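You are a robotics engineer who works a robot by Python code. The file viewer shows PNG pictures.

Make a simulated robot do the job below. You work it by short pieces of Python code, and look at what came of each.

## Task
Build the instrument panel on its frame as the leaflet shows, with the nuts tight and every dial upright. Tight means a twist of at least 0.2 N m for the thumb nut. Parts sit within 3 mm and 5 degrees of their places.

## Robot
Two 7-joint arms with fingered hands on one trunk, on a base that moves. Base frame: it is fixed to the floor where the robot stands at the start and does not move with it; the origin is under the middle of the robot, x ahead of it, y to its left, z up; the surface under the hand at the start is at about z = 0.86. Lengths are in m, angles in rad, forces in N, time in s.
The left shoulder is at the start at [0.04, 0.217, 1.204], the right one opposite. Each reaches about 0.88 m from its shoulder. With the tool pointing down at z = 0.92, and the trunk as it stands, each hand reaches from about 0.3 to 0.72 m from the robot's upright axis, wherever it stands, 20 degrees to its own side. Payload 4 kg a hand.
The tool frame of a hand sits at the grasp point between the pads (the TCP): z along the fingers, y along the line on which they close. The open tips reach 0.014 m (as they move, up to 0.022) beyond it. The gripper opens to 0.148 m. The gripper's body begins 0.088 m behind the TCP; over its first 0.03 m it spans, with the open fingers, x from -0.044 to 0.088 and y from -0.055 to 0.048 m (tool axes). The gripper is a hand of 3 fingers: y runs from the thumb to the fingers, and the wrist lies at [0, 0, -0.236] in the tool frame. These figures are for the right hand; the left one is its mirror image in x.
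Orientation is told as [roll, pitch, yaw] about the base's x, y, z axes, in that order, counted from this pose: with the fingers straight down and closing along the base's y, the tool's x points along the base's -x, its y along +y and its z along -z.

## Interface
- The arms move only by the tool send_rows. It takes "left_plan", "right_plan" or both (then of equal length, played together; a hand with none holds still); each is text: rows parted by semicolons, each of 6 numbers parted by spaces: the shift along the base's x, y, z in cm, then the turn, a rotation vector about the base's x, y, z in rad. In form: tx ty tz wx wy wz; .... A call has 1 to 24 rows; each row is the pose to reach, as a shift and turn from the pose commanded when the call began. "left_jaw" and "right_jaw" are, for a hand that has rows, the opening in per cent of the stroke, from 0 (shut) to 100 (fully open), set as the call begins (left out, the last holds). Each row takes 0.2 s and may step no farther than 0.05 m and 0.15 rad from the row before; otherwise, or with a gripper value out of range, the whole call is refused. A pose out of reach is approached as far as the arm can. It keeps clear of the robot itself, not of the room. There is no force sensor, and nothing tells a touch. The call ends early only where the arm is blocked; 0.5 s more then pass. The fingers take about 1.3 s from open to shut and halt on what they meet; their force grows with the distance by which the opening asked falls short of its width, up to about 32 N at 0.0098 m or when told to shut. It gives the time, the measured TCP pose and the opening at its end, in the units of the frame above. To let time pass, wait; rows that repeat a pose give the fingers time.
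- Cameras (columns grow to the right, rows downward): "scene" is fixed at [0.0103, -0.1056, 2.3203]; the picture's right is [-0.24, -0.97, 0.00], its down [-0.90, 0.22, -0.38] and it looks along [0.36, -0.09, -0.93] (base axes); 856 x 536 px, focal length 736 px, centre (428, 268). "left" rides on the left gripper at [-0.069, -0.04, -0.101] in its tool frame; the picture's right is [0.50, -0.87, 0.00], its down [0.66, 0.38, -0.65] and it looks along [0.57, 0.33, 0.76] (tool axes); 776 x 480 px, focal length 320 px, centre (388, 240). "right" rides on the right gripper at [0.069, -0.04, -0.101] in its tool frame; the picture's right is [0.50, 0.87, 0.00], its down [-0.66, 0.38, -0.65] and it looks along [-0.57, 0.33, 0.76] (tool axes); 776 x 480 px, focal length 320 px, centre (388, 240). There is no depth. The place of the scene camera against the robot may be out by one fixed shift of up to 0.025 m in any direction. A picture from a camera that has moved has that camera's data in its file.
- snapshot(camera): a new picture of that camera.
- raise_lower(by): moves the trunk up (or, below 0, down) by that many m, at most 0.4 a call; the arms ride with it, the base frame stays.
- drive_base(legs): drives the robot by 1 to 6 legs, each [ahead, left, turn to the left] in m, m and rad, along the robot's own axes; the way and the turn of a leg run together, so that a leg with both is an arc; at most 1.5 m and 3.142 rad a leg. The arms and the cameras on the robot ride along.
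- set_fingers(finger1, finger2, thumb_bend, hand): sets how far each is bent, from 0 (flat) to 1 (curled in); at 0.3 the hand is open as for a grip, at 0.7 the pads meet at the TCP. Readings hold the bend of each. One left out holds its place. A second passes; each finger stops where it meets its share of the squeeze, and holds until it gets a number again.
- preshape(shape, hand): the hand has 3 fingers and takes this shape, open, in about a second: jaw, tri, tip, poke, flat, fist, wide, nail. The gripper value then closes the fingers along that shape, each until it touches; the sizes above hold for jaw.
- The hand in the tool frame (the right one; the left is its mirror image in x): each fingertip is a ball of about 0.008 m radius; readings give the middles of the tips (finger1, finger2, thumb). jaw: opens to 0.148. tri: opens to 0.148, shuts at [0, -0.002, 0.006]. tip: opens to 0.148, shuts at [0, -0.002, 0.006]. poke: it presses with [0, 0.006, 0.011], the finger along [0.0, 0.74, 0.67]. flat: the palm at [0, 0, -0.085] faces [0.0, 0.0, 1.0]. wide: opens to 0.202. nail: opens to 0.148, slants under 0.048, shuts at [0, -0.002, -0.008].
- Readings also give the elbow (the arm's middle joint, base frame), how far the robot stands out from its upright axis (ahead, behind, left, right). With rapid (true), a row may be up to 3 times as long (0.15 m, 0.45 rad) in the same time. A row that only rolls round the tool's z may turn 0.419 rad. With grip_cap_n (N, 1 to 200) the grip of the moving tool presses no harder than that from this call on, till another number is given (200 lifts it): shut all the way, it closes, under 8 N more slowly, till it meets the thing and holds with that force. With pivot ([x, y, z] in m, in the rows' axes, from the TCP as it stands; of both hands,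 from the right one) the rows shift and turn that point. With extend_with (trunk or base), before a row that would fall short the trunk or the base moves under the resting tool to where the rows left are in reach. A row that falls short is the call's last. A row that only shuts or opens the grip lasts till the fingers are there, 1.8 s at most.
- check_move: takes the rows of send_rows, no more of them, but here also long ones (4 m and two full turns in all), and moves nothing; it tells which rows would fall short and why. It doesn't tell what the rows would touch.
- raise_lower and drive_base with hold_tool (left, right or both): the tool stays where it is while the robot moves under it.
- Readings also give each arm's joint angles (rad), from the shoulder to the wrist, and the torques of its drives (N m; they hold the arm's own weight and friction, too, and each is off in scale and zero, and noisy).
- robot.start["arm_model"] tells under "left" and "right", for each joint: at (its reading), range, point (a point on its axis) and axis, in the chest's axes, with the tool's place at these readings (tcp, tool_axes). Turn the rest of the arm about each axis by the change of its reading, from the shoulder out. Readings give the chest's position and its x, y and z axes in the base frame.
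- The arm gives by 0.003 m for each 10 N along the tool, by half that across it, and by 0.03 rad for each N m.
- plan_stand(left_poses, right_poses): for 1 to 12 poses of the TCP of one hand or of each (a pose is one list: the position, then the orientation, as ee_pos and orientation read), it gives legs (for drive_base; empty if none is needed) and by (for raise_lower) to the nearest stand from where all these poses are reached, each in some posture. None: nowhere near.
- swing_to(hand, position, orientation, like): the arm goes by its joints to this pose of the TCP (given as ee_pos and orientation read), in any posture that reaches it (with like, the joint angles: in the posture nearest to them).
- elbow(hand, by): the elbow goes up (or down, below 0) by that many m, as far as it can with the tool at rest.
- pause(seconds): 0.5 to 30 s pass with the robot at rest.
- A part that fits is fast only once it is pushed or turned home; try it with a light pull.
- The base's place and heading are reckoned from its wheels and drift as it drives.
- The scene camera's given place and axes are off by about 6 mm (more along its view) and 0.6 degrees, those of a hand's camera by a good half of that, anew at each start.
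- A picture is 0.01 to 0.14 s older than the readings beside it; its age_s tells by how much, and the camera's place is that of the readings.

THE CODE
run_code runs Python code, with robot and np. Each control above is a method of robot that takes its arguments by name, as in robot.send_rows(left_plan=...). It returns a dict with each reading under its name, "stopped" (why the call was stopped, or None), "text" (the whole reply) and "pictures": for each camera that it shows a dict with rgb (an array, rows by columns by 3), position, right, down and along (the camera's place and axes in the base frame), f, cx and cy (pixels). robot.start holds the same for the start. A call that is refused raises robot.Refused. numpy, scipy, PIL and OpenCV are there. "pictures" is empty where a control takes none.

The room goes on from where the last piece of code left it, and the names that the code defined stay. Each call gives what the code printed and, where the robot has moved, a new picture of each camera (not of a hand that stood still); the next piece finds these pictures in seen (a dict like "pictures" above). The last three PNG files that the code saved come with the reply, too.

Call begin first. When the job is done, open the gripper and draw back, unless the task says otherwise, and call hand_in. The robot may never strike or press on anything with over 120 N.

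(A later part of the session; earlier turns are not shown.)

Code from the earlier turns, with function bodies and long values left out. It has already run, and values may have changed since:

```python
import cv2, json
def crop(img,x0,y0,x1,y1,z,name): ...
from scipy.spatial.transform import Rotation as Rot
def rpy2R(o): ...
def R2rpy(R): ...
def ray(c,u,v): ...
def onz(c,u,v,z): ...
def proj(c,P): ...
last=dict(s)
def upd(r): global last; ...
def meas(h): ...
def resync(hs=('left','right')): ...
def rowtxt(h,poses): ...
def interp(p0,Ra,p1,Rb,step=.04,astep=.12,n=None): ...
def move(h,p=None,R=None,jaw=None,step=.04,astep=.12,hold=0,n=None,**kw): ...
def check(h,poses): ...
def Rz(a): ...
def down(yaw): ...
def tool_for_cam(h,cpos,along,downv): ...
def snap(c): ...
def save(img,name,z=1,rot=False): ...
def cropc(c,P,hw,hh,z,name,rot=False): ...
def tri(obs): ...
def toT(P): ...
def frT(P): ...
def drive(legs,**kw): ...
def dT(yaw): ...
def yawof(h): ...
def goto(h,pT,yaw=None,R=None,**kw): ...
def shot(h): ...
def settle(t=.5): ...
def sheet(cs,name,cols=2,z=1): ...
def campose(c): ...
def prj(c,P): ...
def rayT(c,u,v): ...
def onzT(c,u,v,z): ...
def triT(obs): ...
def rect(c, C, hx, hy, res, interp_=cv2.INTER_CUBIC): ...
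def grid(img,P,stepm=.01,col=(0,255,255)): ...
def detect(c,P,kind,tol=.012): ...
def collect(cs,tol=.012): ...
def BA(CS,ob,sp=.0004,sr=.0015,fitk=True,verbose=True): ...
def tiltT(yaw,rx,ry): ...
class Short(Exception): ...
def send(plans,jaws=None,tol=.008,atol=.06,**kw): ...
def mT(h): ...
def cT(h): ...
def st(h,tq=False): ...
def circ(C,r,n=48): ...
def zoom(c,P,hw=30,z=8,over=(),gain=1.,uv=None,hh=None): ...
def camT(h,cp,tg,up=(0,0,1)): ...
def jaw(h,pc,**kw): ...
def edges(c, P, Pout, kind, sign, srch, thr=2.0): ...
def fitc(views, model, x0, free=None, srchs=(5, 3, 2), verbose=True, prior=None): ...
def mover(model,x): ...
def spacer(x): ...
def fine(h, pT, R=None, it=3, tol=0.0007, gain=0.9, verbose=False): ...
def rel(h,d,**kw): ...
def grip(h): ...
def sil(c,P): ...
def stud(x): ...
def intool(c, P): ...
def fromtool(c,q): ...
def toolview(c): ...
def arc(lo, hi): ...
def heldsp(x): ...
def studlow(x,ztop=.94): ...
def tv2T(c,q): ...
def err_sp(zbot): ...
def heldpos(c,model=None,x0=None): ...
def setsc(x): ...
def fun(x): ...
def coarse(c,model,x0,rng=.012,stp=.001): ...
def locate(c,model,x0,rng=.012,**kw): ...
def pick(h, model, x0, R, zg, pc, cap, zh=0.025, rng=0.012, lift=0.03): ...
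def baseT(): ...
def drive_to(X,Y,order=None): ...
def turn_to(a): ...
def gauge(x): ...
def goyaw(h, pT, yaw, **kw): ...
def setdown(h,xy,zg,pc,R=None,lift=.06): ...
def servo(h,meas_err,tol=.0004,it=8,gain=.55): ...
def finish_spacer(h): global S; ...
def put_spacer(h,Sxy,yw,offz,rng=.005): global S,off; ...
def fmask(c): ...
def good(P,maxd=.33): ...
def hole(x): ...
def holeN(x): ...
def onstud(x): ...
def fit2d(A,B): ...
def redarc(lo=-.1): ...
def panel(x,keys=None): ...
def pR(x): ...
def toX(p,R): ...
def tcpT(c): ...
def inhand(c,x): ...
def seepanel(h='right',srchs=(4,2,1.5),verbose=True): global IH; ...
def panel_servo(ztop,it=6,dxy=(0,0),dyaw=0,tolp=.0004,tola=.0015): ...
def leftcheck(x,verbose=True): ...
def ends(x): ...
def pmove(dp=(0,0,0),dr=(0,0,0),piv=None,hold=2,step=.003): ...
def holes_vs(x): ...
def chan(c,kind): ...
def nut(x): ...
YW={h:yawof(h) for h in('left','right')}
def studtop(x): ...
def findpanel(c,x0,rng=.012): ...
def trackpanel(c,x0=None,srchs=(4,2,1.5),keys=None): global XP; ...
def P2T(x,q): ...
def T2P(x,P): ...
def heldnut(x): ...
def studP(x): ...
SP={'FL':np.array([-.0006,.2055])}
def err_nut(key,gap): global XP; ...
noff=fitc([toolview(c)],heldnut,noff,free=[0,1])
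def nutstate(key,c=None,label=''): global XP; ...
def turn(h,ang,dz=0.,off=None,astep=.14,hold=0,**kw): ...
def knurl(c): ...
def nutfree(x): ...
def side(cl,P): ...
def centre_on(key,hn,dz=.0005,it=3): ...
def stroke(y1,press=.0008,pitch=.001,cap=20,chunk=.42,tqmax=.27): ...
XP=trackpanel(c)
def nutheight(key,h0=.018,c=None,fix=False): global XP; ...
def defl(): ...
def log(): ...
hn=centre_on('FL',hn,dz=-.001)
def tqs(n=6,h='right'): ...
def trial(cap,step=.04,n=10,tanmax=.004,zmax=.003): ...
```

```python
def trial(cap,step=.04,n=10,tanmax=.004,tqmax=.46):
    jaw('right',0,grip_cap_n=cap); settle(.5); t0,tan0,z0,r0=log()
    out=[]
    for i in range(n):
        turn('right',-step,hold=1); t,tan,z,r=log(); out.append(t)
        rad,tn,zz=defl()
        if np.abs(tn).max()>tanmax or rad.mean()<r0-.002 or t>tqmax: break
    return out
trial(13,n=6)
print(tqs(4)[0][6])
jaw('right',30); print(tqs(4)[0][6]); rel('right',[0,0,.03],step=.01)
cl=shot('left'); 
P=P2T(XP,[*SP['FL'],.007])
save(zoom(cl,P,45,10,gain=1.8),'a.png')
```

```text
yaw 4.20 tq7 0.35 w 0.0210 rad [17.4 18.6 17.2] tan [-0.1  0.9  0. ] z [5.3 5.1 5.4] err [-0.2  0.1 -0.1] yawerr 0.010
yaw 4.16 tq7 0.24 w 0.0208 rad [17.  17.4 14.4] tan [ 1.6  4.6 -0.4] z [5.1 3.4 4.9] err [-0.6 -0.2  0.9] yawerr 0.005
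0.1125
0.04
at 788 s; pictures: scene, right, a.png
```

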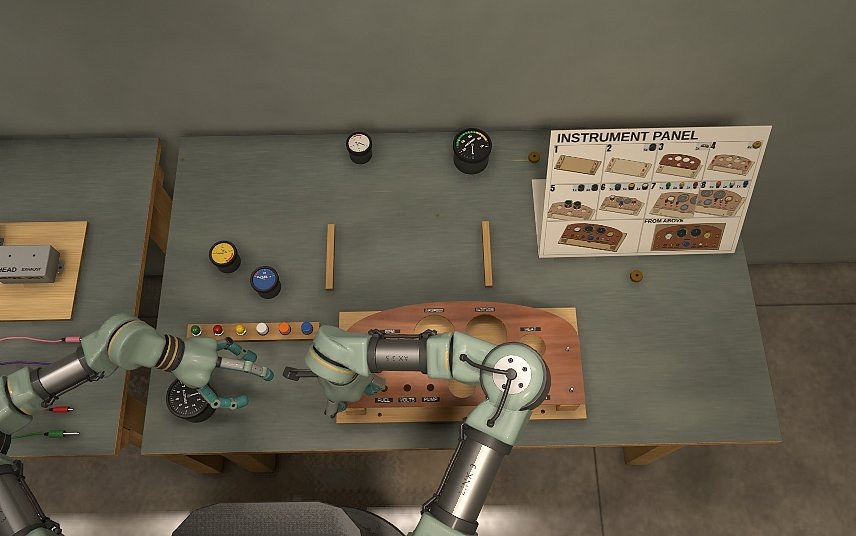

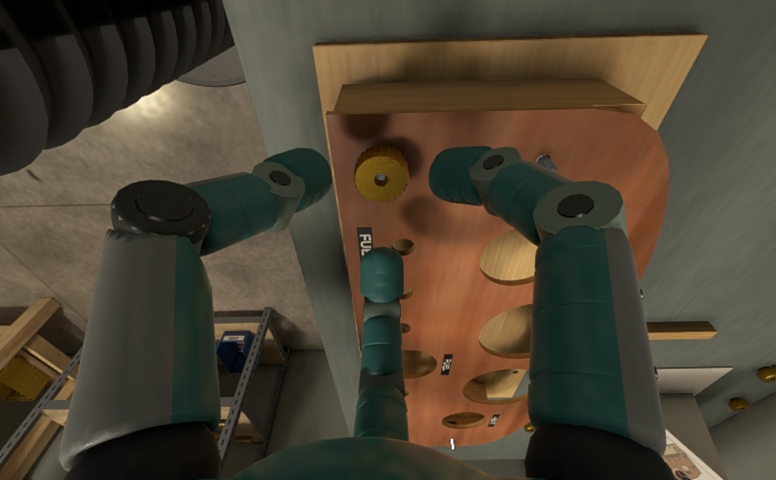

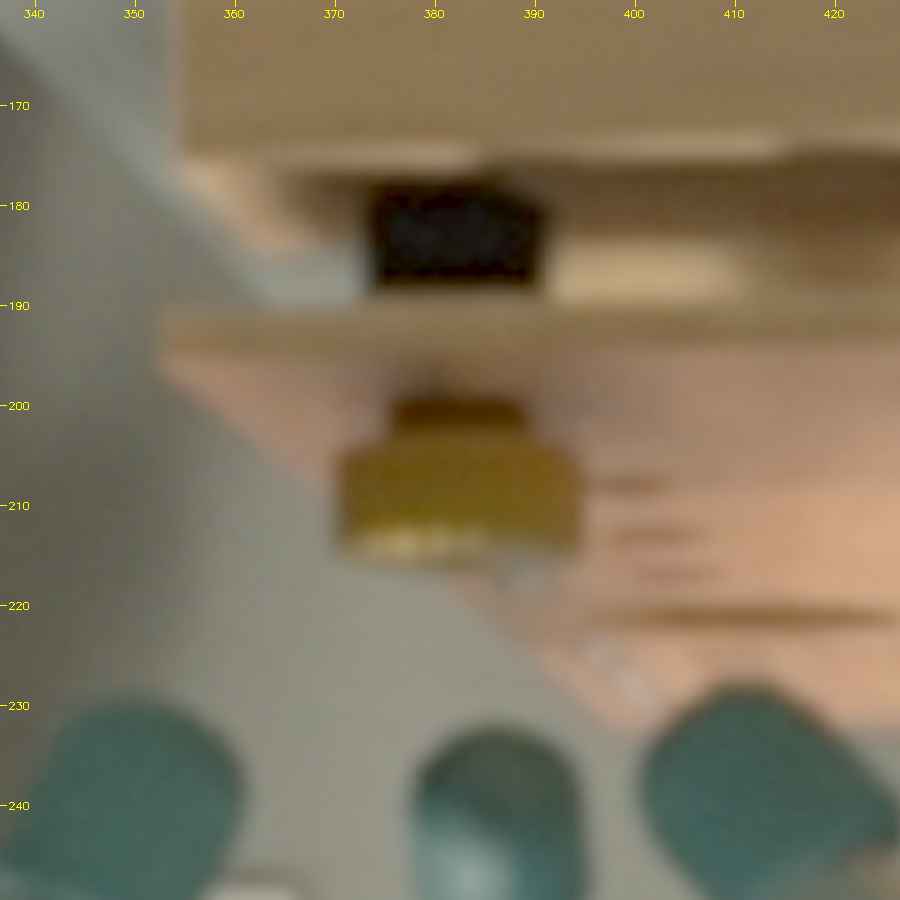

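```python
hn=centre_on('FL',.0164,dz=.010,it=1)
hn=centre_on('FL',hn,dz=-.001)
trial(12,n=9,tqmax=.44)
jaw('right',30); print(tqs(3)[0][6]); rel('right',[0,0,.03],step=.01)
c,top,hn=nutheight('FL',hn); save(nutheight.pic,'a.png')
```

```text
nut top over panel 16.4 mm [0. 0.] [109.     0.51   0.63] in tool [ -0.4  -0.7 -29.1]
nut top over panel 16.2 mm [0. 0.] [108.     0.52   0.58] in tool [ -0.6   0.1 -14.8]
nut top over panel 15.4 mm [0. 0.] [105.     0.99   0.32] in tool [ 1.6  0.9 -5.2]
nut top over panel 15.3 mm [0. 0.] [96.    1.18  0.29] in tool [ 1.   0.8 -2. ]
yaw 4.16 tq7 -0.03 w 0.0272 rad [15.  11.1 17.5] tan [ 2.8  0.3 -0.7] z [1.5 1.3 4.1] err [ 1.1 -2.7  3.4] yawerr 0.005
yaw 4.12 tq7 0.02 w 0.0222 rad [15.1 11.5 16.6] tan [ 3.8 -1.5 -0.1] z [3.3 3.1 4.2] err [-0.1 -2.8  4.4] yawerr 0.002
yaw 4.08 tq7 0.08 w 0.0225 rad [14.6 12.1 16.6] tan [ 4.1 -0.5 -0.1] z [2.7 2.6 4.2] err [ 0.  -2.3  4.1] yawerr 0.007
0.06666666666666667
nut top over panel 17.7 mm [0. 0.] [91.    1.35  0.31] in tool [ -1.9  -2.  -24.2]
at 798 s; pictures: scene, right, a.png
```

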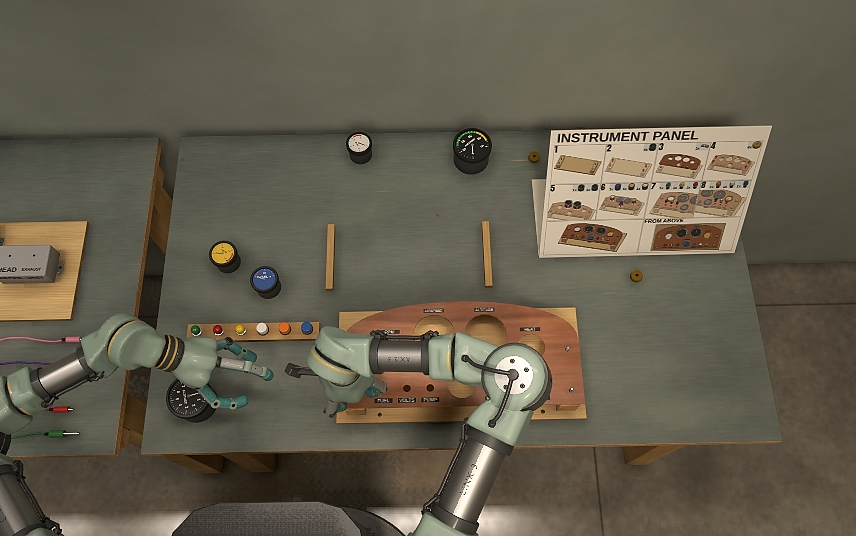

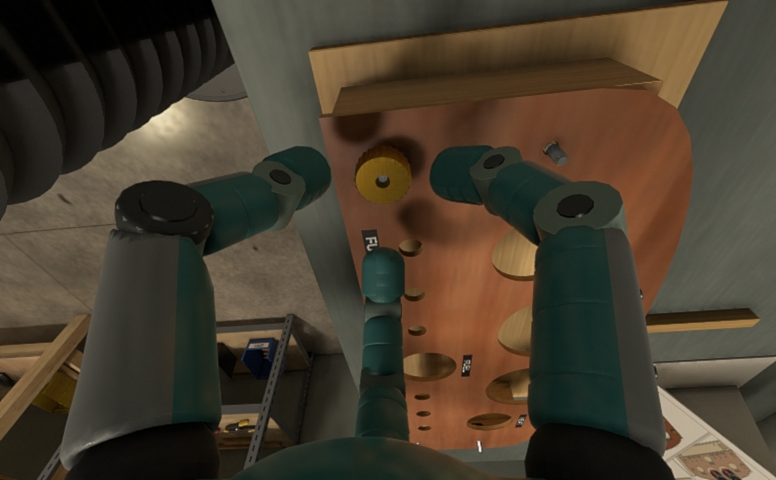

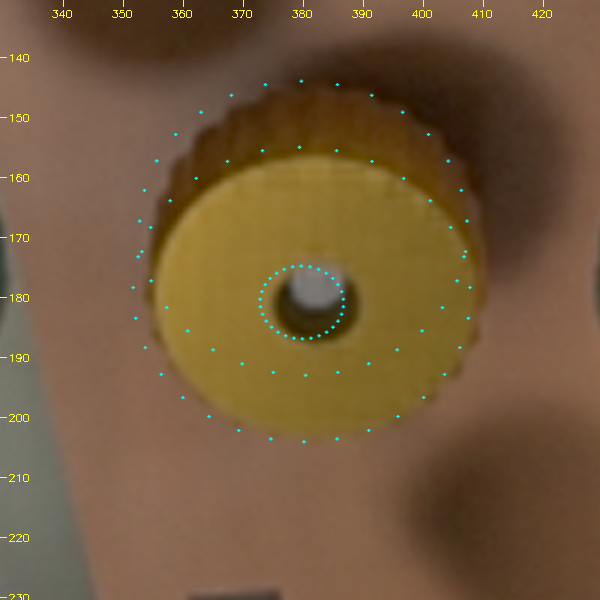

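```python
XP=np.array([0.3561,-0.1569,0.9412,-0.002,-0.0023,0.0015])
def seenut(h,x0,rng=.006):
    c=shot(h); x=coarse(c,nutfree,np.array(x0,float),rng) if False else locate(c,nutfree,np.array(x0,float),rng)
    return c,x
c,x=seenut('right',P2T(XP,[*SP['FL'],.0164])); print(x,fitc.info,tcpT(c)[0],mT('right')[0])
x3=fitc([c],nutfree,x,free=[0,1,2],verbose=False); print(x3,fitc.info)
save(zoom(c,x,50,6,mover(nutfree,x),gain=1.5),'a.png')
```

```text
fit [0.3544 0.0472 0.9572] n 108 med 0.55 in 0.70
[0.3544 0.0472 0.9572] (108, 0.5462443162594106, 0.7037037037037037) [0.3538 0.0456 0.9828] [0.3538 0.0456 0.9828]
[0.3543 0.046  0.9553] (108, 0.43098746950409145, 0.7037037037037037)
at 798 s; pictures: a.png
```

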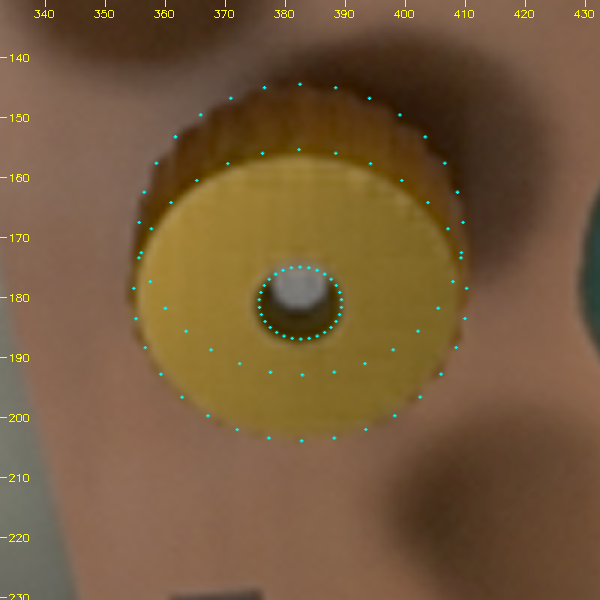

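```python
def over_nut(h,x0,zg,it=4,rng=.004):
    x=np.array(x0,float)
    for k in range(it):
        c=shot(h); x=locate(c,nutfree,x,rng,verbose=False); e=np.r_[x[:2],zg]-tcpT(c)[0]
        print(' nut',np.round(x,4),np.round(fitc.info,2),'e',np.round(e*1e3,1))
        assert fitc.info[2]>.45
        if np.linalg.norm(e[:2])<.0007 and abs(e[2])<.0007: break
        rel(h,e*np.array([.85,.85,.85]),step=.01,hold=1)
    return x
resync(['right'])
xn=over_nut('right',[.3544,.0472,.9572],.9568,it=5)
trial(11,n=10,tqmax=.44)
jaw('right',30); print(tqs(3)[0][6]); rel('right',[0,0,.03],step=.01)
```

```text
nut [0.3544 0.0472 0.9572] [108.     0.51   0.7 ] e [  0.6   1.6 -26. ]
 nut [0.3553 0.048  0.9572] [107.     0.59   0.56] e [-0.6  1.5 -2.4]
 nut [0.3546 0.0474 0.9572] [108.     0.55   0.66] e [-0.1 -1.8 -2.5]
 nut [0.3561 0.0475 0.9572] [108.     0.44   0.6 ] e [-0.5 -0.1 -0.2]
yaw 4.08 tq7 0.02 w 0.0133 rad [17.6 16.1 17.7] tan [ 0.2  0.2 -0.2] z [6.9 6.8 7.6] err [ 0.2 -0.5  1.1] yawerr 0.000
yaw 4.04 tq7 0.13 w 0.0143 rad [16.2 13.9 15.5] tan [ 0.1 -0.1 -0.5] z [5.6 6.5 5.9] err [ 1.2 -0.8  0.8] yawerr 0.000
yaw 4.00 tq7 0.13 w 0.0155 rad [16.2 13.2 15.2] tan [ 0.1 -1.2  0.1] z [5.6 4.8 5. ] err [ 1.4 -1.1  0.4] yawerr 0.001
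0.02666666666666667
at 808 s; pictures: scene, right
```

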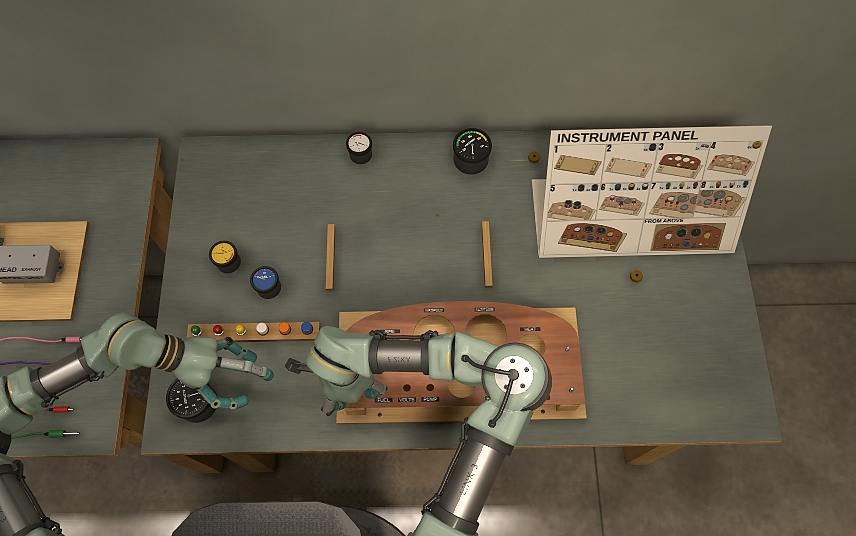

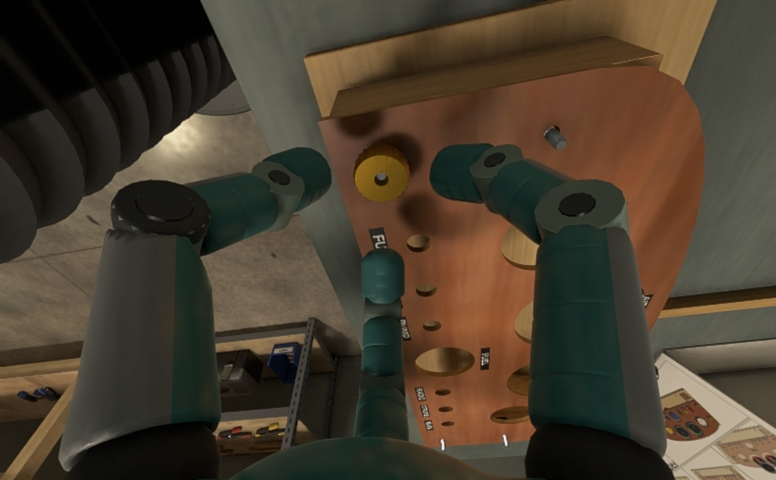

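```python
xn=over_nut('right',[.3554,.0475,.9572],.9568,it=5)
P=np.array([.3555,.0475,.95]); ims=[]
def sideim(): return np.rot90(zoom(shot('left'),P,36,8,gain=1.7,hh=26),2).copy()
ims.append(sideim())
jaw('right',0,grip_cap_n=7); settle(); log(); ims.append(sideim()); print(last['right_bend'],mT('right')[0])
jaw('right',0,grip_cap_n=10); settle(); log(); ims.append(sideim()); print(last['right_bend'],mT('right')[0])
settle(1.5); log()
sheet(ims,'a.png',3)
```

```text
nut [0.3567 0.0488 0.9572] [107.     0.6    0.58] e [  0.2   1.9 -27.7]
 nut [0.3547 0.0485 0.9572] [108.     0.44   0.59] e [ 0.4 -0.4 -3.2]
 nut [0.3552 0.048  0.9572] [108.     0.5    0.58] e [-0.  -0.5 -0.7]
 nut [0.3551 0.048  0.9572] [107.     0.41   0.58] e [ 0.1 -0.4 -0.6]
yaw 4.00 tq7 0.03 w 0.0218 rad [18.5 19.3 18. ] tan [0.5 1.  0.1] z [6.3 4.8 5.8] err [ 0.9  0.8 -2.4] yawerr -0.001
[0.64, 0.64, 0.64] [0.3552 0.0484 0.9573]
yaw 4.00 tq7 0.08 w 0.0221 rad [17.7 19.3 18. ] tan [-0.   1.   0.1] z [5.7 4.8 5.8] err [ 1.1  1.1 -2.5] yawerr -0.001
[0.65, 0.64, 0.64] [0.3554 0.0487 0.9572]
yaw 4.00 tq7 0.07 w 0.0221 rad [17.7 19.3 18. ] tan [-0.   1.   0.1] z [5.7 4.8 5.8] err [ 1.1  1.1 -2.5] yawerr -0.001
at 816 s; pictures: scene, right, a.png
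```

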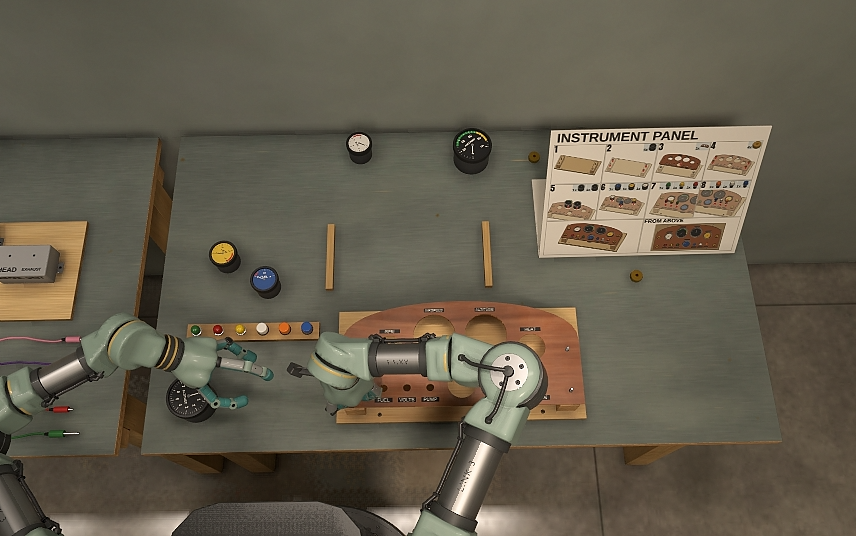

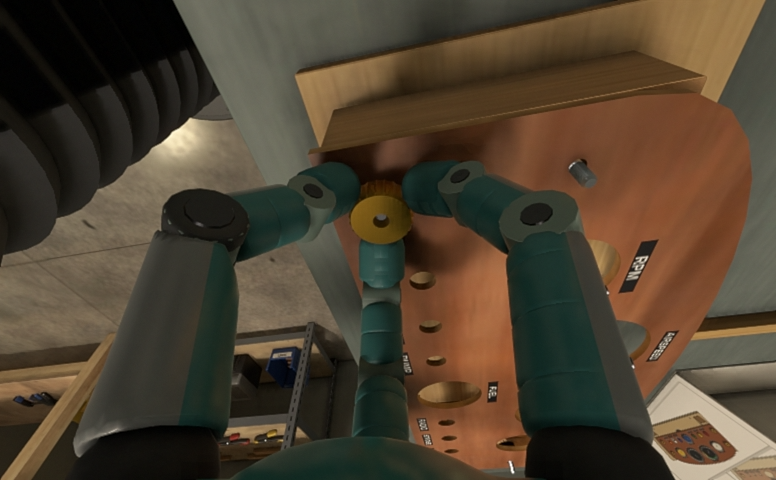

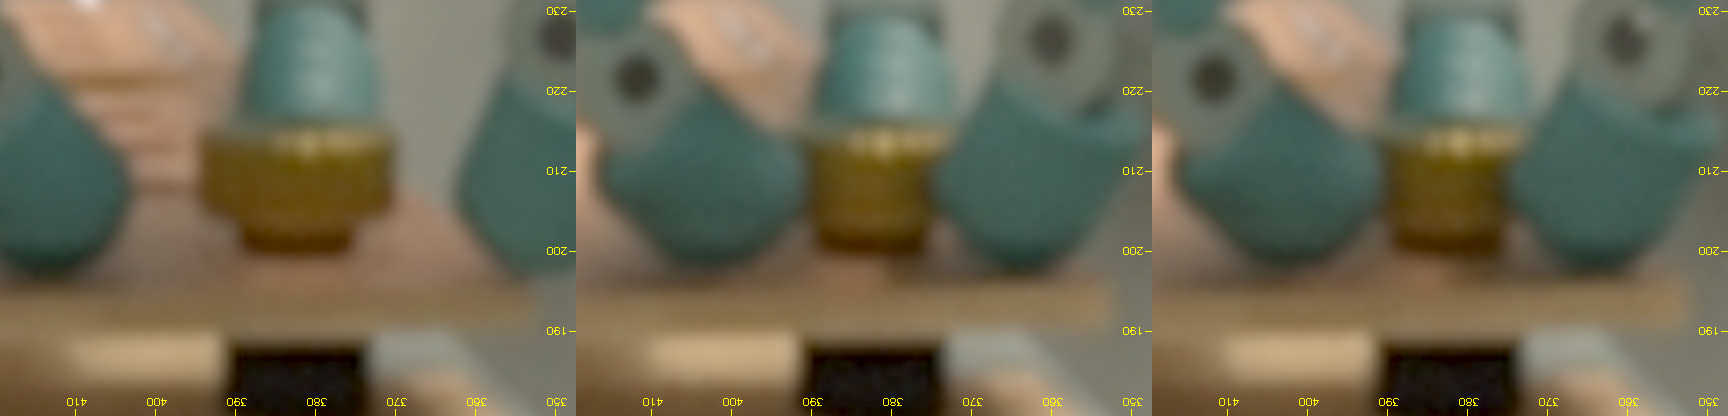

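```python
def trial(cap,step=.04,n=10,tanmax=.004,tqmax=.46):
    jaw('right',0,grip_cap_n=cap); t0,tan0,z0,r0=log()
    out=[]
    for i in range(n):
        turn('right',-step,hold=1); t,tan,z,r=log(); out.append(t)
        rad,tn,zz=defl()
        if np.abs(tn).max()>tanmax or rad.mean()<r0-.0025 or t>tqmax: break
    return out
k0=shot('right')
trial(10,n=12,tqmax=.45); ims=[sideim()]
k1=shot('right')
sheet([zoom(k,None,50,6,uv=(382,205),gain=1.8) for k in (k0,k1)]+ims,'a.png',3)
```

```text
yaw 4.00 tq7 0.06 w 0.0221 rad [17.7 18.1 17.5] tan [-0.   0.5 -0.4] z [5.7 4.5 5.3] err [ 0.9  1.2 -2.6] yawerr 0.000
yaw 3.96 tq7 0.18 w 0.0223 rad [17.8 19.3 17.5] tan [ 0.2 -0.6 -0.4] z [5.2 4.6 5.3] err [ 1.   1.2 -2.6] yawerr 0.001
yaw 3.92 tq7 0.21 w 0.0223 rad [17.8 19.3 17.5] tan [ 0.2 -0.6 -0.4] z [5.2 4.6 5.3] err [ 1.   1.1 -2.4] yawerr 0.008
yaw 3.88 tq7 0.25 w 0.0223 rad [16.9 19.3 17.5] tan [-1.4 -0.6 -0.4] z [5.5 4.6 5.3] err [ 0.9  1.1 -2.4] yawerr 0.007
yaw 3.84 tq7 0.30 w 0.0223 rad [16.9 19.3 17.5] tan [-1.4 -0.6 -0.4] z [5.5 4.6 5.3] err [ 0.9  1.  -2.4] yawerr 0.005
yaw 3.80 tq7 0.37 w 0.0217 rad [17.5 19.2 17.5] tan [-0.9 -1.3 -0.4] z [5.7 6.7 5.3] err [ 1.   1.2 -2.3] yawerr 0.006
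yaw 3.76 tq7 0.34 w 0.0217 rad [17.5 19.2 17.5] tan [-0.9 -1.3 -0.4] z [5.7 6.7 5.3] err [ 0.5  1.2 -2.5] yawerr 0.010
yaw 3.72 tq7 0.35 w 0.0217 rad [17.2 19.2 17.6] tan [-0.8 -1.3 -0.1] z [5.4 6.7 4.3] err [ 1.7  1.2 -2.9] yawerr 0.005
yaw 3.68 tq7 0.34 w 0.0216 rad [17.2 20.  17.6] tan [-0.8 -1.1 -0.1] z [5.4 5.6 4.3] err [ 1.7  1.2 -2.8] yawerr 0.010
yaw 3.64 tq7 0.32 w 0.0216 rad [16. 20. 18.] tan [-1.1 -1.1  0.4] z [5.  5.6 4.9] err [ 2.2  0.9 -2.4] yawerr 0.008
yaw 3.60 tq7 0.33 w 0.0217 rad [16.2 19.7 18.2] tan [ 3.4 -1.2  0.6] z [5.1 5.6 6.2] err [ 2.2  0.9 -1.2] yawerr 0.005
yaw 3.56 tq7 0.25 w 0.0228 rad [17.2 18.8 18.5] tan [2.  1.8 0.3] z [5.3 4.6 5.2] err [ 1.9  0.9 -1.8] yawerr 0.005
yaw 3.52 tq7 0.29 w 0.0232 rad [18.7 17.9 18.5] tan [ 1.3 -0.   0.3] z [4.8 5.4 5.2] err [ 1.8  0.9 -1.9] yawerr 0.005
at 823 s; pictures: scene, right, a.png
```

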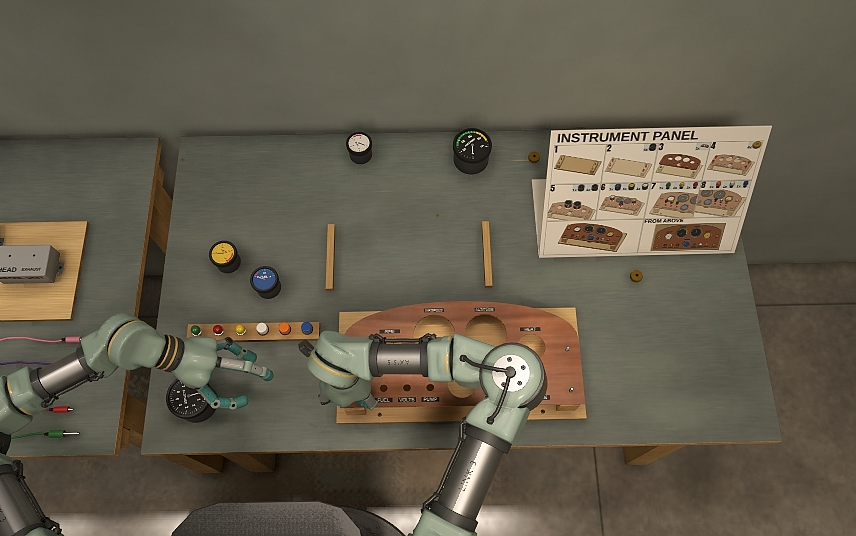

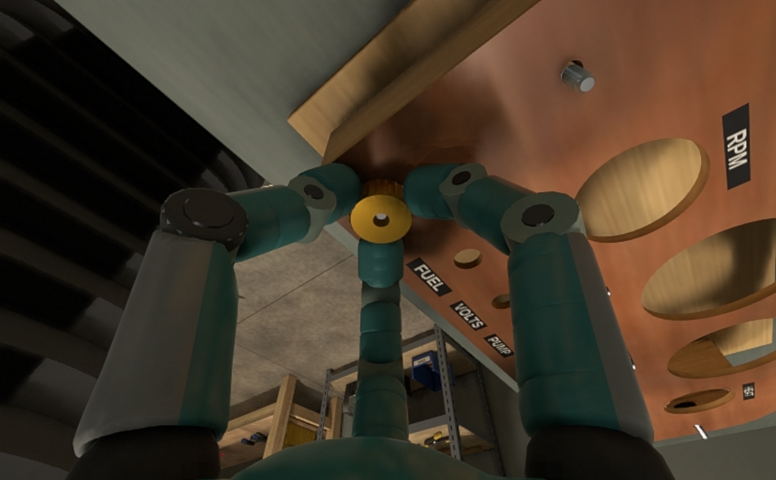

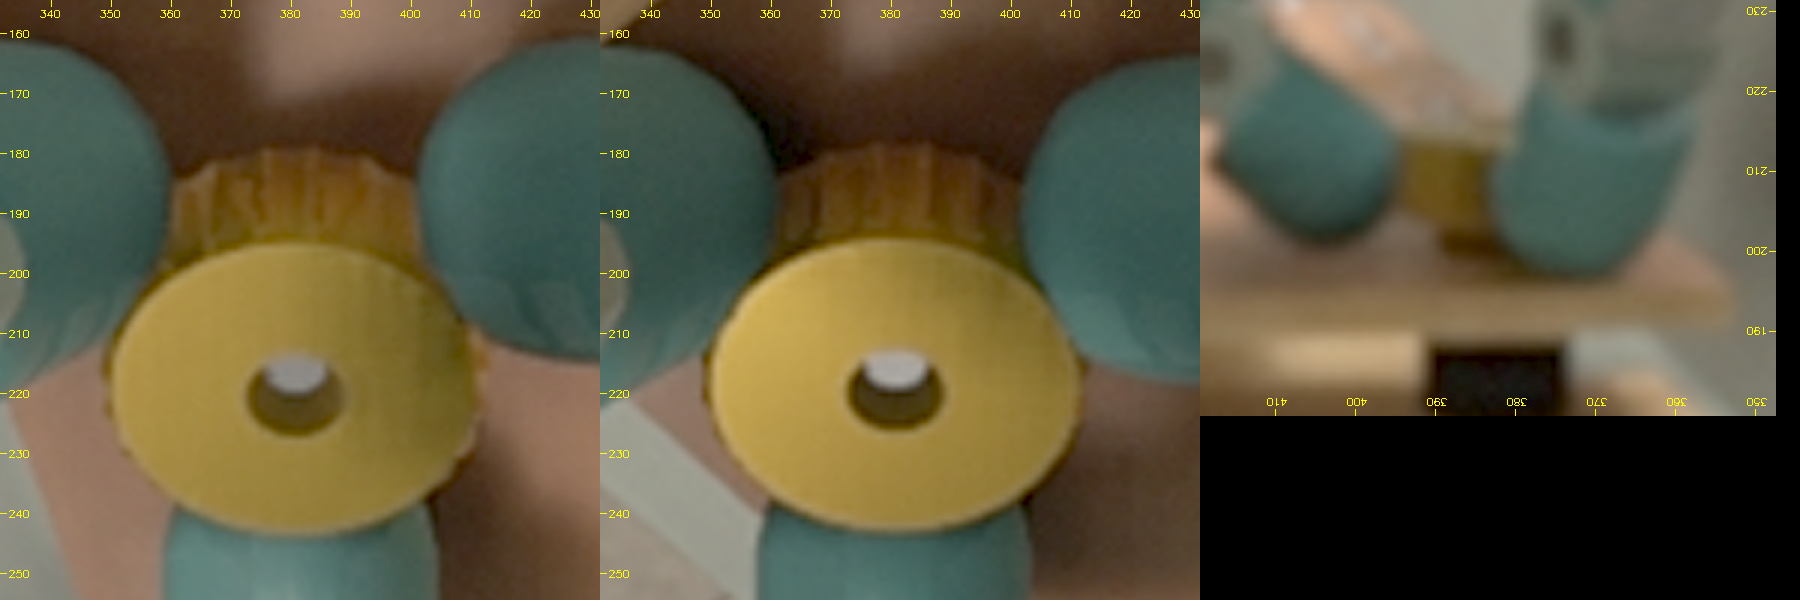

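```python
jaw('right',30); resync(['right'])
goyaw('right',cT('right')+[0,0,.002],4.6,hold=1)
xn=over_nut('right',[.3554,.0475,.9572],.9575,it=5)
def softgrip(h,cap):
    jaw(h,0,grip_cap_n=7); jaw(h,0,grip_cap_n=cap)
K=[shot('right')]
softgrip('right',10); log(); K.append(shot('right'))
for i in range(7):
    turn('right',-.04,hold=1); log(); K.append(shot('right'))
jaw('right',30); K.append(shot('right'))
def unwrap(c,x):
    x=locate(c,nutfree,x,.003,verbose=False)
    cp=campose(c)[0]; a=np.radians(np.arange(60,180,.2)); z=np.arange(-.009,-.001,.0002)
    P=np.stack([x[0]+.0126*np.cos(a)[None]+0*z[:,None],x[1]+.0126*np.sin(a)[None]+0*z[:,None],x[2]+z[:,None]+0*a[None]],-1)
    uv=prj(c,P).astype(np.float32); im=cv2.remap(c['rgb'],uv[...,0],uv[...,1],cv2.INTER_CUBIC).astype(float)
    return np.clip(im*2.5,0,255).astype(np.uint8)
save(np.concatenate([unwrap(k,xn) for k in K],0).repeat(2,0).repeat(2,1),'a.png')
```

```text
 nut [0.3546 0.0473 0.9572] [107.     0.59   0.55] e [ 0.2  0.3 -2.2]
 nut [0.3536 0.0482 0.9572] [105.     0.6    0.66] e [-0.3  1.1  0.5]
 nut [0.355  0.0478 0.9572] [108.     0.49   0.65] e [-0.4 -1.1 -0.3]
 nut [0.3561 0.0487 0.9572] [106.     0.44   0.63] e [ 0.5  0.  -0.4]
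yaw 4.60 tq7 0.04 w 0.0195 rad [17.3 16.  16.7] tan [-0.3  1.1  0.1] z [4.7 5.9 4.7] err [ 0.3 -0.5 -0.5] yawerr 0.000
yaw 4.56 tq7 0.11 w 0.0200 rad [17.3 15.  16.7] tan [-0.3 -0.2  0.1] z [4.7 6.4 4.7] err [-1.3 -1.4 -1. ] yawerr 0.005
yaw 4.52 tq7 0.12 w 0.0200 rad [16.4 15.  16.7] tan [-2.  -0.2  0.1] z [5.3 6.4 4.7] err [-1.1 -1.6 -0.8] yawerr 0.002
yaw 4.48 tq7 0.09 w 0.0195 rad [16.4 15.  16.7] tan [-2.  -0.2  0.1] z [5.3 6.4 4.7] err [-1.2 -1.7 -0.9] yawerr 0.004
yaw 4.44 tq7 0.22 w 0.0195 rad [16.1 15.  17.9] tan [-2.9 -0.2  0.8] z [5.  6.4 4.4] err [ 0.8 -1.5 -0.2] yawerr 0.004
yaw 4.40 tq7 0.32 w 0.0190 rad [17.1 15.  17.9] tan [-3.  -0.2  0.8] z [6.1 6.4 4.4] err [ 0.8 -1.4 -0.2] yawerr 0.005
yaw 4.36 tq7 0.41 w 0.0195 rad [17.1 15.  17.9] tan [-3.  -0.2  0.8] z [6.1 6.4 4.4] err [ 1.  -1.6 -0.1] yawerr 0.004
yaw 4.32 tq7 0.47 w 0.0196 rad [17.  15.  17.9] tan [-2.8 -0.2  0.8] z [5.2 6.4 4.4] err [ 0.7 -1.4 -0.2] yawerr 0.004
at 837 s; pictures: scene, right, a.png
```

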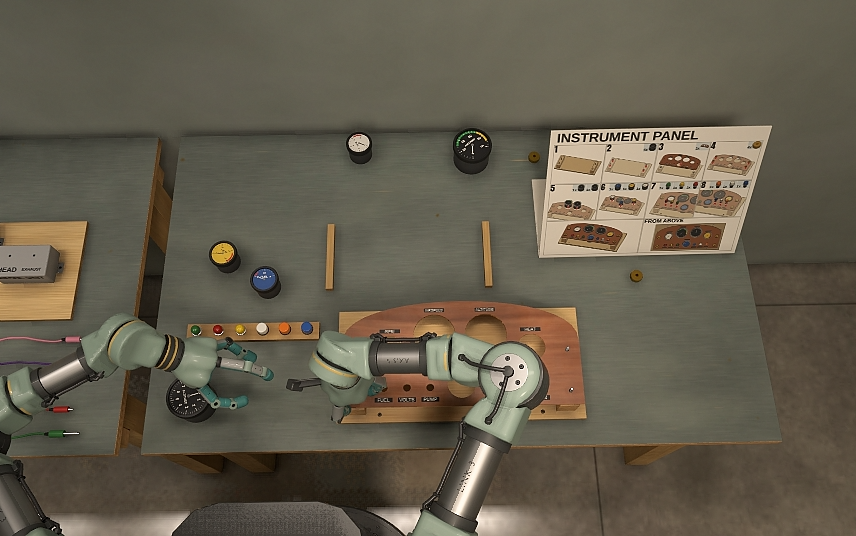

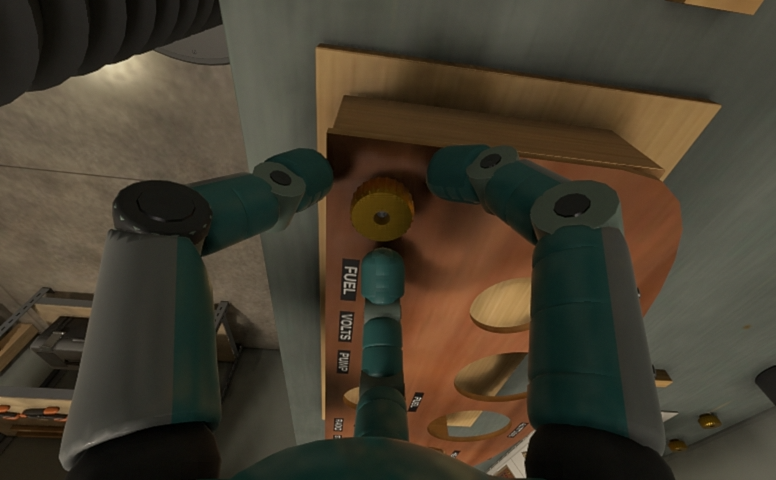

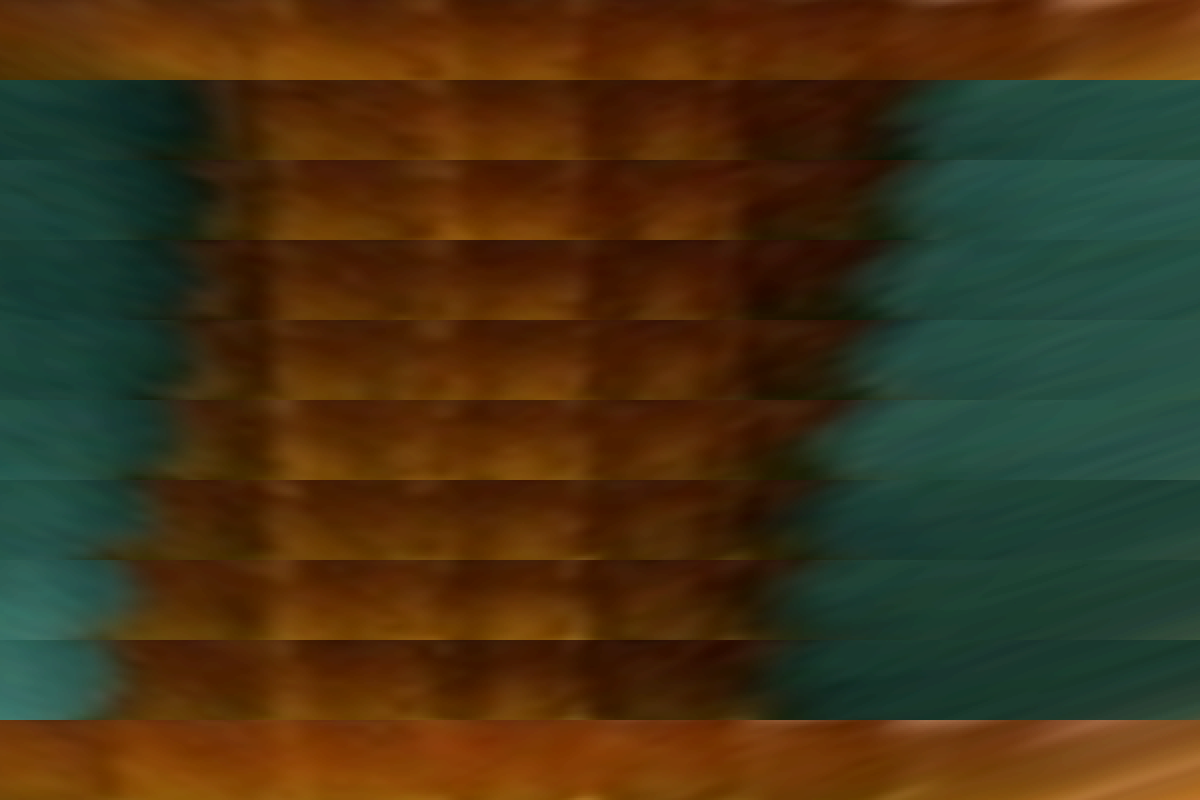

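```python
rel('right',[0,0,.06],step=.015); goyaw('right',[.36,-.12,1.06],4.6)
st('left'); print(campose(shot('left'))[0])
def camAim(h,cp,tg,pitch):
    # camera at cp; target appears 'pitch' rad above the picture's centre
    p,R=camT(h,cp,tg); cpb=frT(np.array(cp,float)); d=frT(np.array(tg)-np.array(cp)); d/=np.linalg.norm(d)
    ax=np.cross(d,[0,0,1.]); ax/=np.linalg.norm(ax); Q=Rot.from_rotvec(ax*pitch).as_matrix()
    return cpb+Q@(p-cpb),Q@R
p,R=camAim('left',[.37,.20,.962],[.355,.048,.943],.45)
print(toT(p),[toT(R[:,i]) for i in range(3)],toT(p+R@[0,0,-.236]))
print([toT(p+R@np.array(t)) for t in last['left_fingertips']])
check('left',[(p,R)])
```

```text
left T [0.381  0.2319 0.9888] yaw 2.136 err mm [-2.  -2.1  0.6] mrad [3. 2. 4.] w 0.0736 q [1.333, 0.827, -1.388, 1.936, -1.515, 1.161, 1.019]
[0.4003 0.361  0.9992]
[0.3583 0.0778 0.9974] [array([ 0.4661, -0.3726,  0.8025]), array([-0.8801, -0.1021,  0.4637]), array([-0.0908, -0.9223, -0.3755])] [0.3797 0.2955 1.086 ]
[array([0.3197, 0.0843, 0.9743]), array([0.3554, 0.0556, 1.0365]), array([0.3974, 0.0767, 0.9744])]
at 840 s; pictures: scene, right
```

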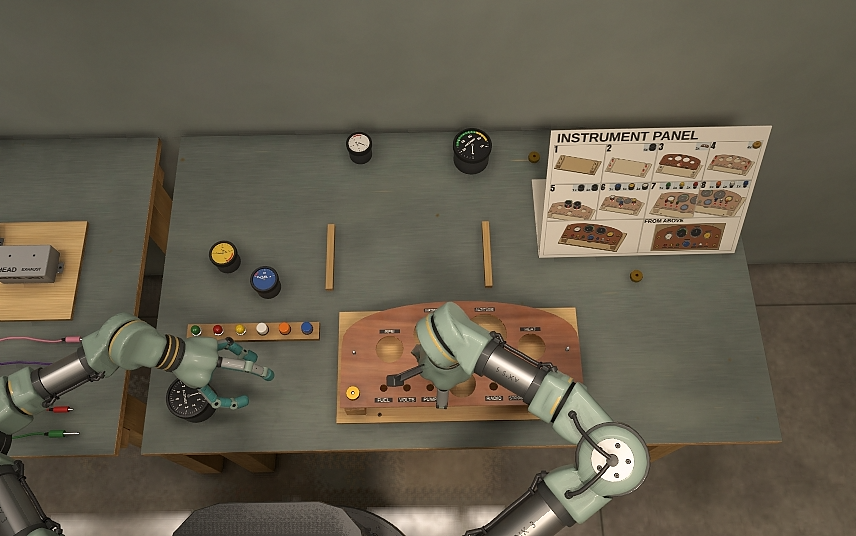

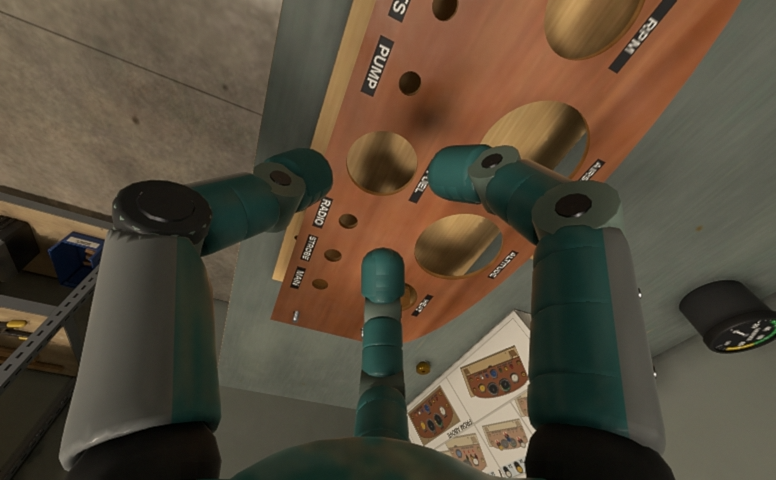

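```python
print(check('left',[(p,R)]))
rel('left',[0,0,.04]); move('left',p+[0,0,.03],R,step=.03); move('left',p,R,step=.01,hold=2)
cl=shot('left'); print(campose(cl)[0])
P=P2T(XP,[*SP['FL'],.005])
save(np.rot90(zoom(cl,P,70,8,gain=1.6,hh=45),2).copy(),'a.png')
```

```text
every row is in reach
left fingertips at the last pose, as now bent (base frame): [[0.328, 0.009, 0.974], [0.357, -0.028, 1.036], [0.402, -0.016, 0.974]]
[0.3714 0.2003 0.9579]
at 845 s; pictures: scene, left, a.png
```

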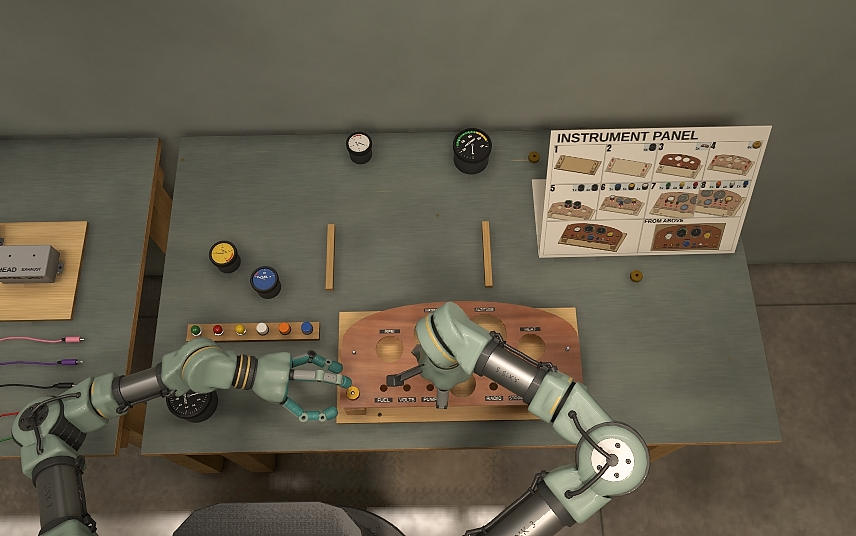

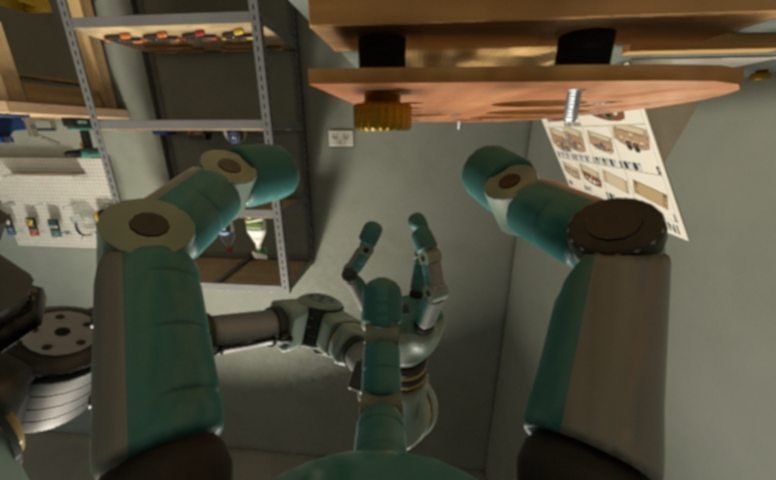

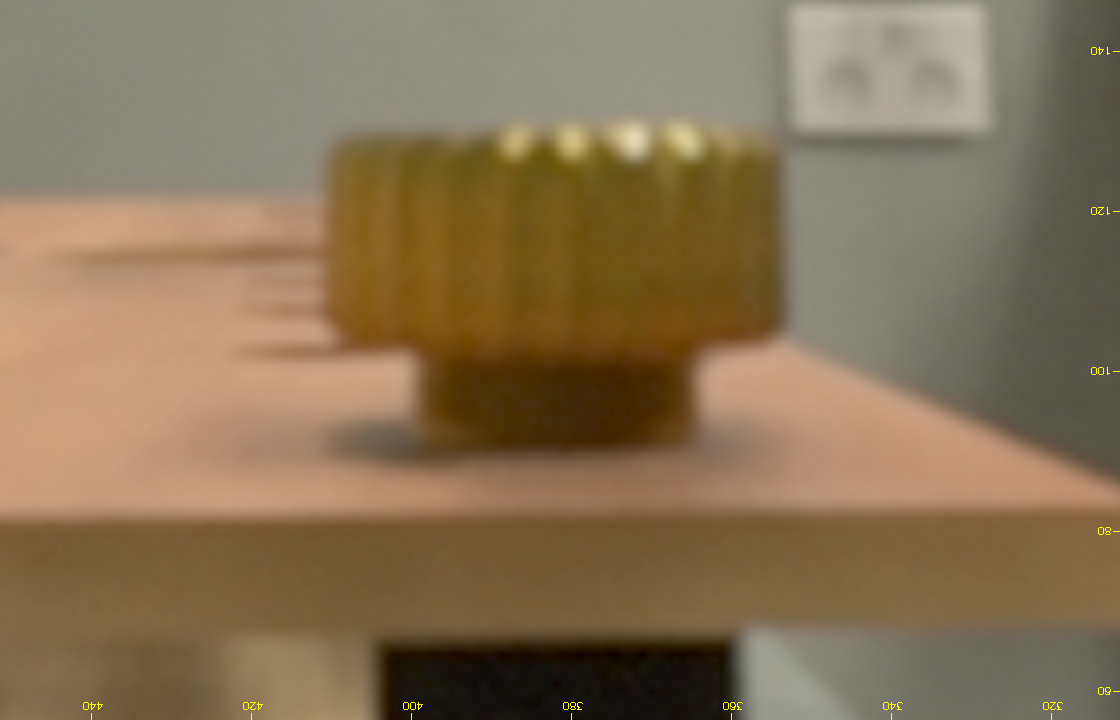

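```python
NH=.016
rel('left',[0,.05,.10],step=.03)
goto('left',[.36,.42,1.12],yaw=0.); YW['left']=yawof('left'); st('left')
print(noff)
goyaw('right',[.37,-.08,1.08],.5); st('right')
```

```text
left T [0.3588 0.4174 1.1188] yaw 0.001 err mm [-1.2 -2.6 -1.2] mrad [-1.  1.  1.] w 0.0736 q [2.033, 0.899, -1.649, 1.993, -1.916, 2.112, -1.182]
[ 0.0008  0.0006 -0.0003]
right T [ 0.3698 -0.0794  1.0811] yaw 0.497 err mm [-0.2  0.6  1.1] mrad [-4.  3. -3.] w 0.0448 q [1.92, 0.894, -1.632, 2.004, -1.979, 2.059, 1.494]
at 859 s; pictures: scene, right, left
```

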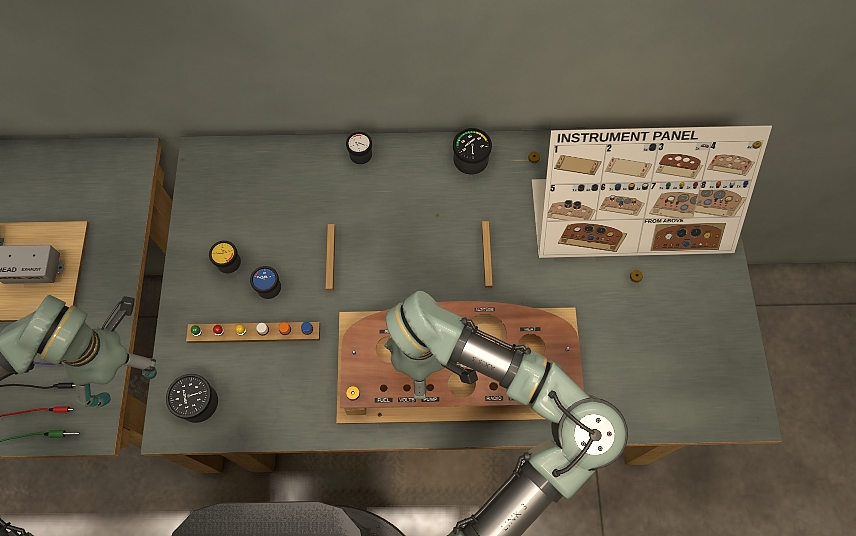

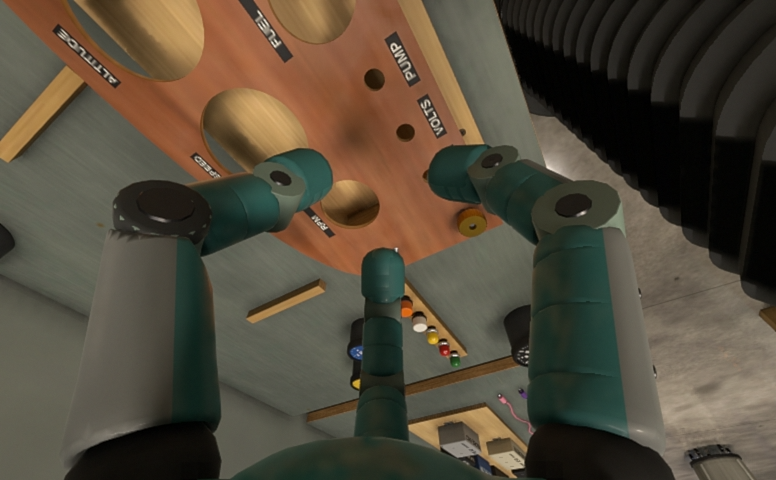

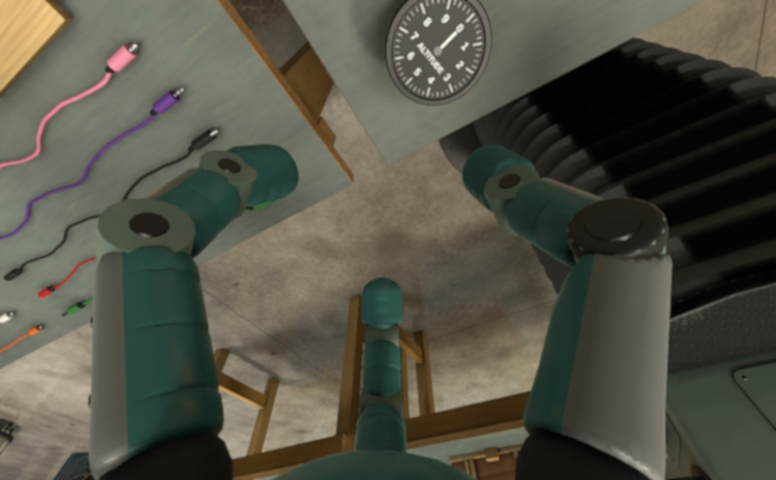

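```python
print(baseT()); drive_to(0.005,-.245); print(baseT()); resync(['left','right']); YW={h:yawof(h) for h in YW}; print(YW)
R=dT(.52)
print(check('right',[(frT([.6145,-.539,.95]),R),(frT([.6145,-.539,.876]),R)]))
goyaw('right',[.60,-.539,.96],.52,hold=1); st('right')
c=shot('right'); x=locate(c,nut,[.6145,-.539,.8752],.02)
save(zoom(c,x,60,5,mover(nut,x),gain=1.5),'a.png')
```

```text
[-0.0597  0.1688  0.0019]
base [-0.052, -0.2485, -0.226] T [ 0.0052 -0.2538] 0.05115383004339549
[ 0.0052 -0.2538  0.0009]
{'left': np.float64(0.0018928027592628183), 'right': np.float64(0.49689280275926284)}
every row is in reach
right fingertips at the last pose, as now bent (base frame): [[0.448, -0.659, 0.869], [0.498, -0.643, 0.869], [0.486, -0.694, 0.869]]
right T [ 0.601  -0.5411  0.9597] yaw 0.523 err mm [ 1.  -2.1 -0.3] mrad [2. 6. 3.] w 0.0448 q [1.653, 0.66, -1.728, 1.26, -2.035, 1.794, 1.075]
fit [ 0.6143 -0.5378  0.8752] n 112 med 0.45 in 0.65
at 864 s; pictures: scene, right, left, a.png
```

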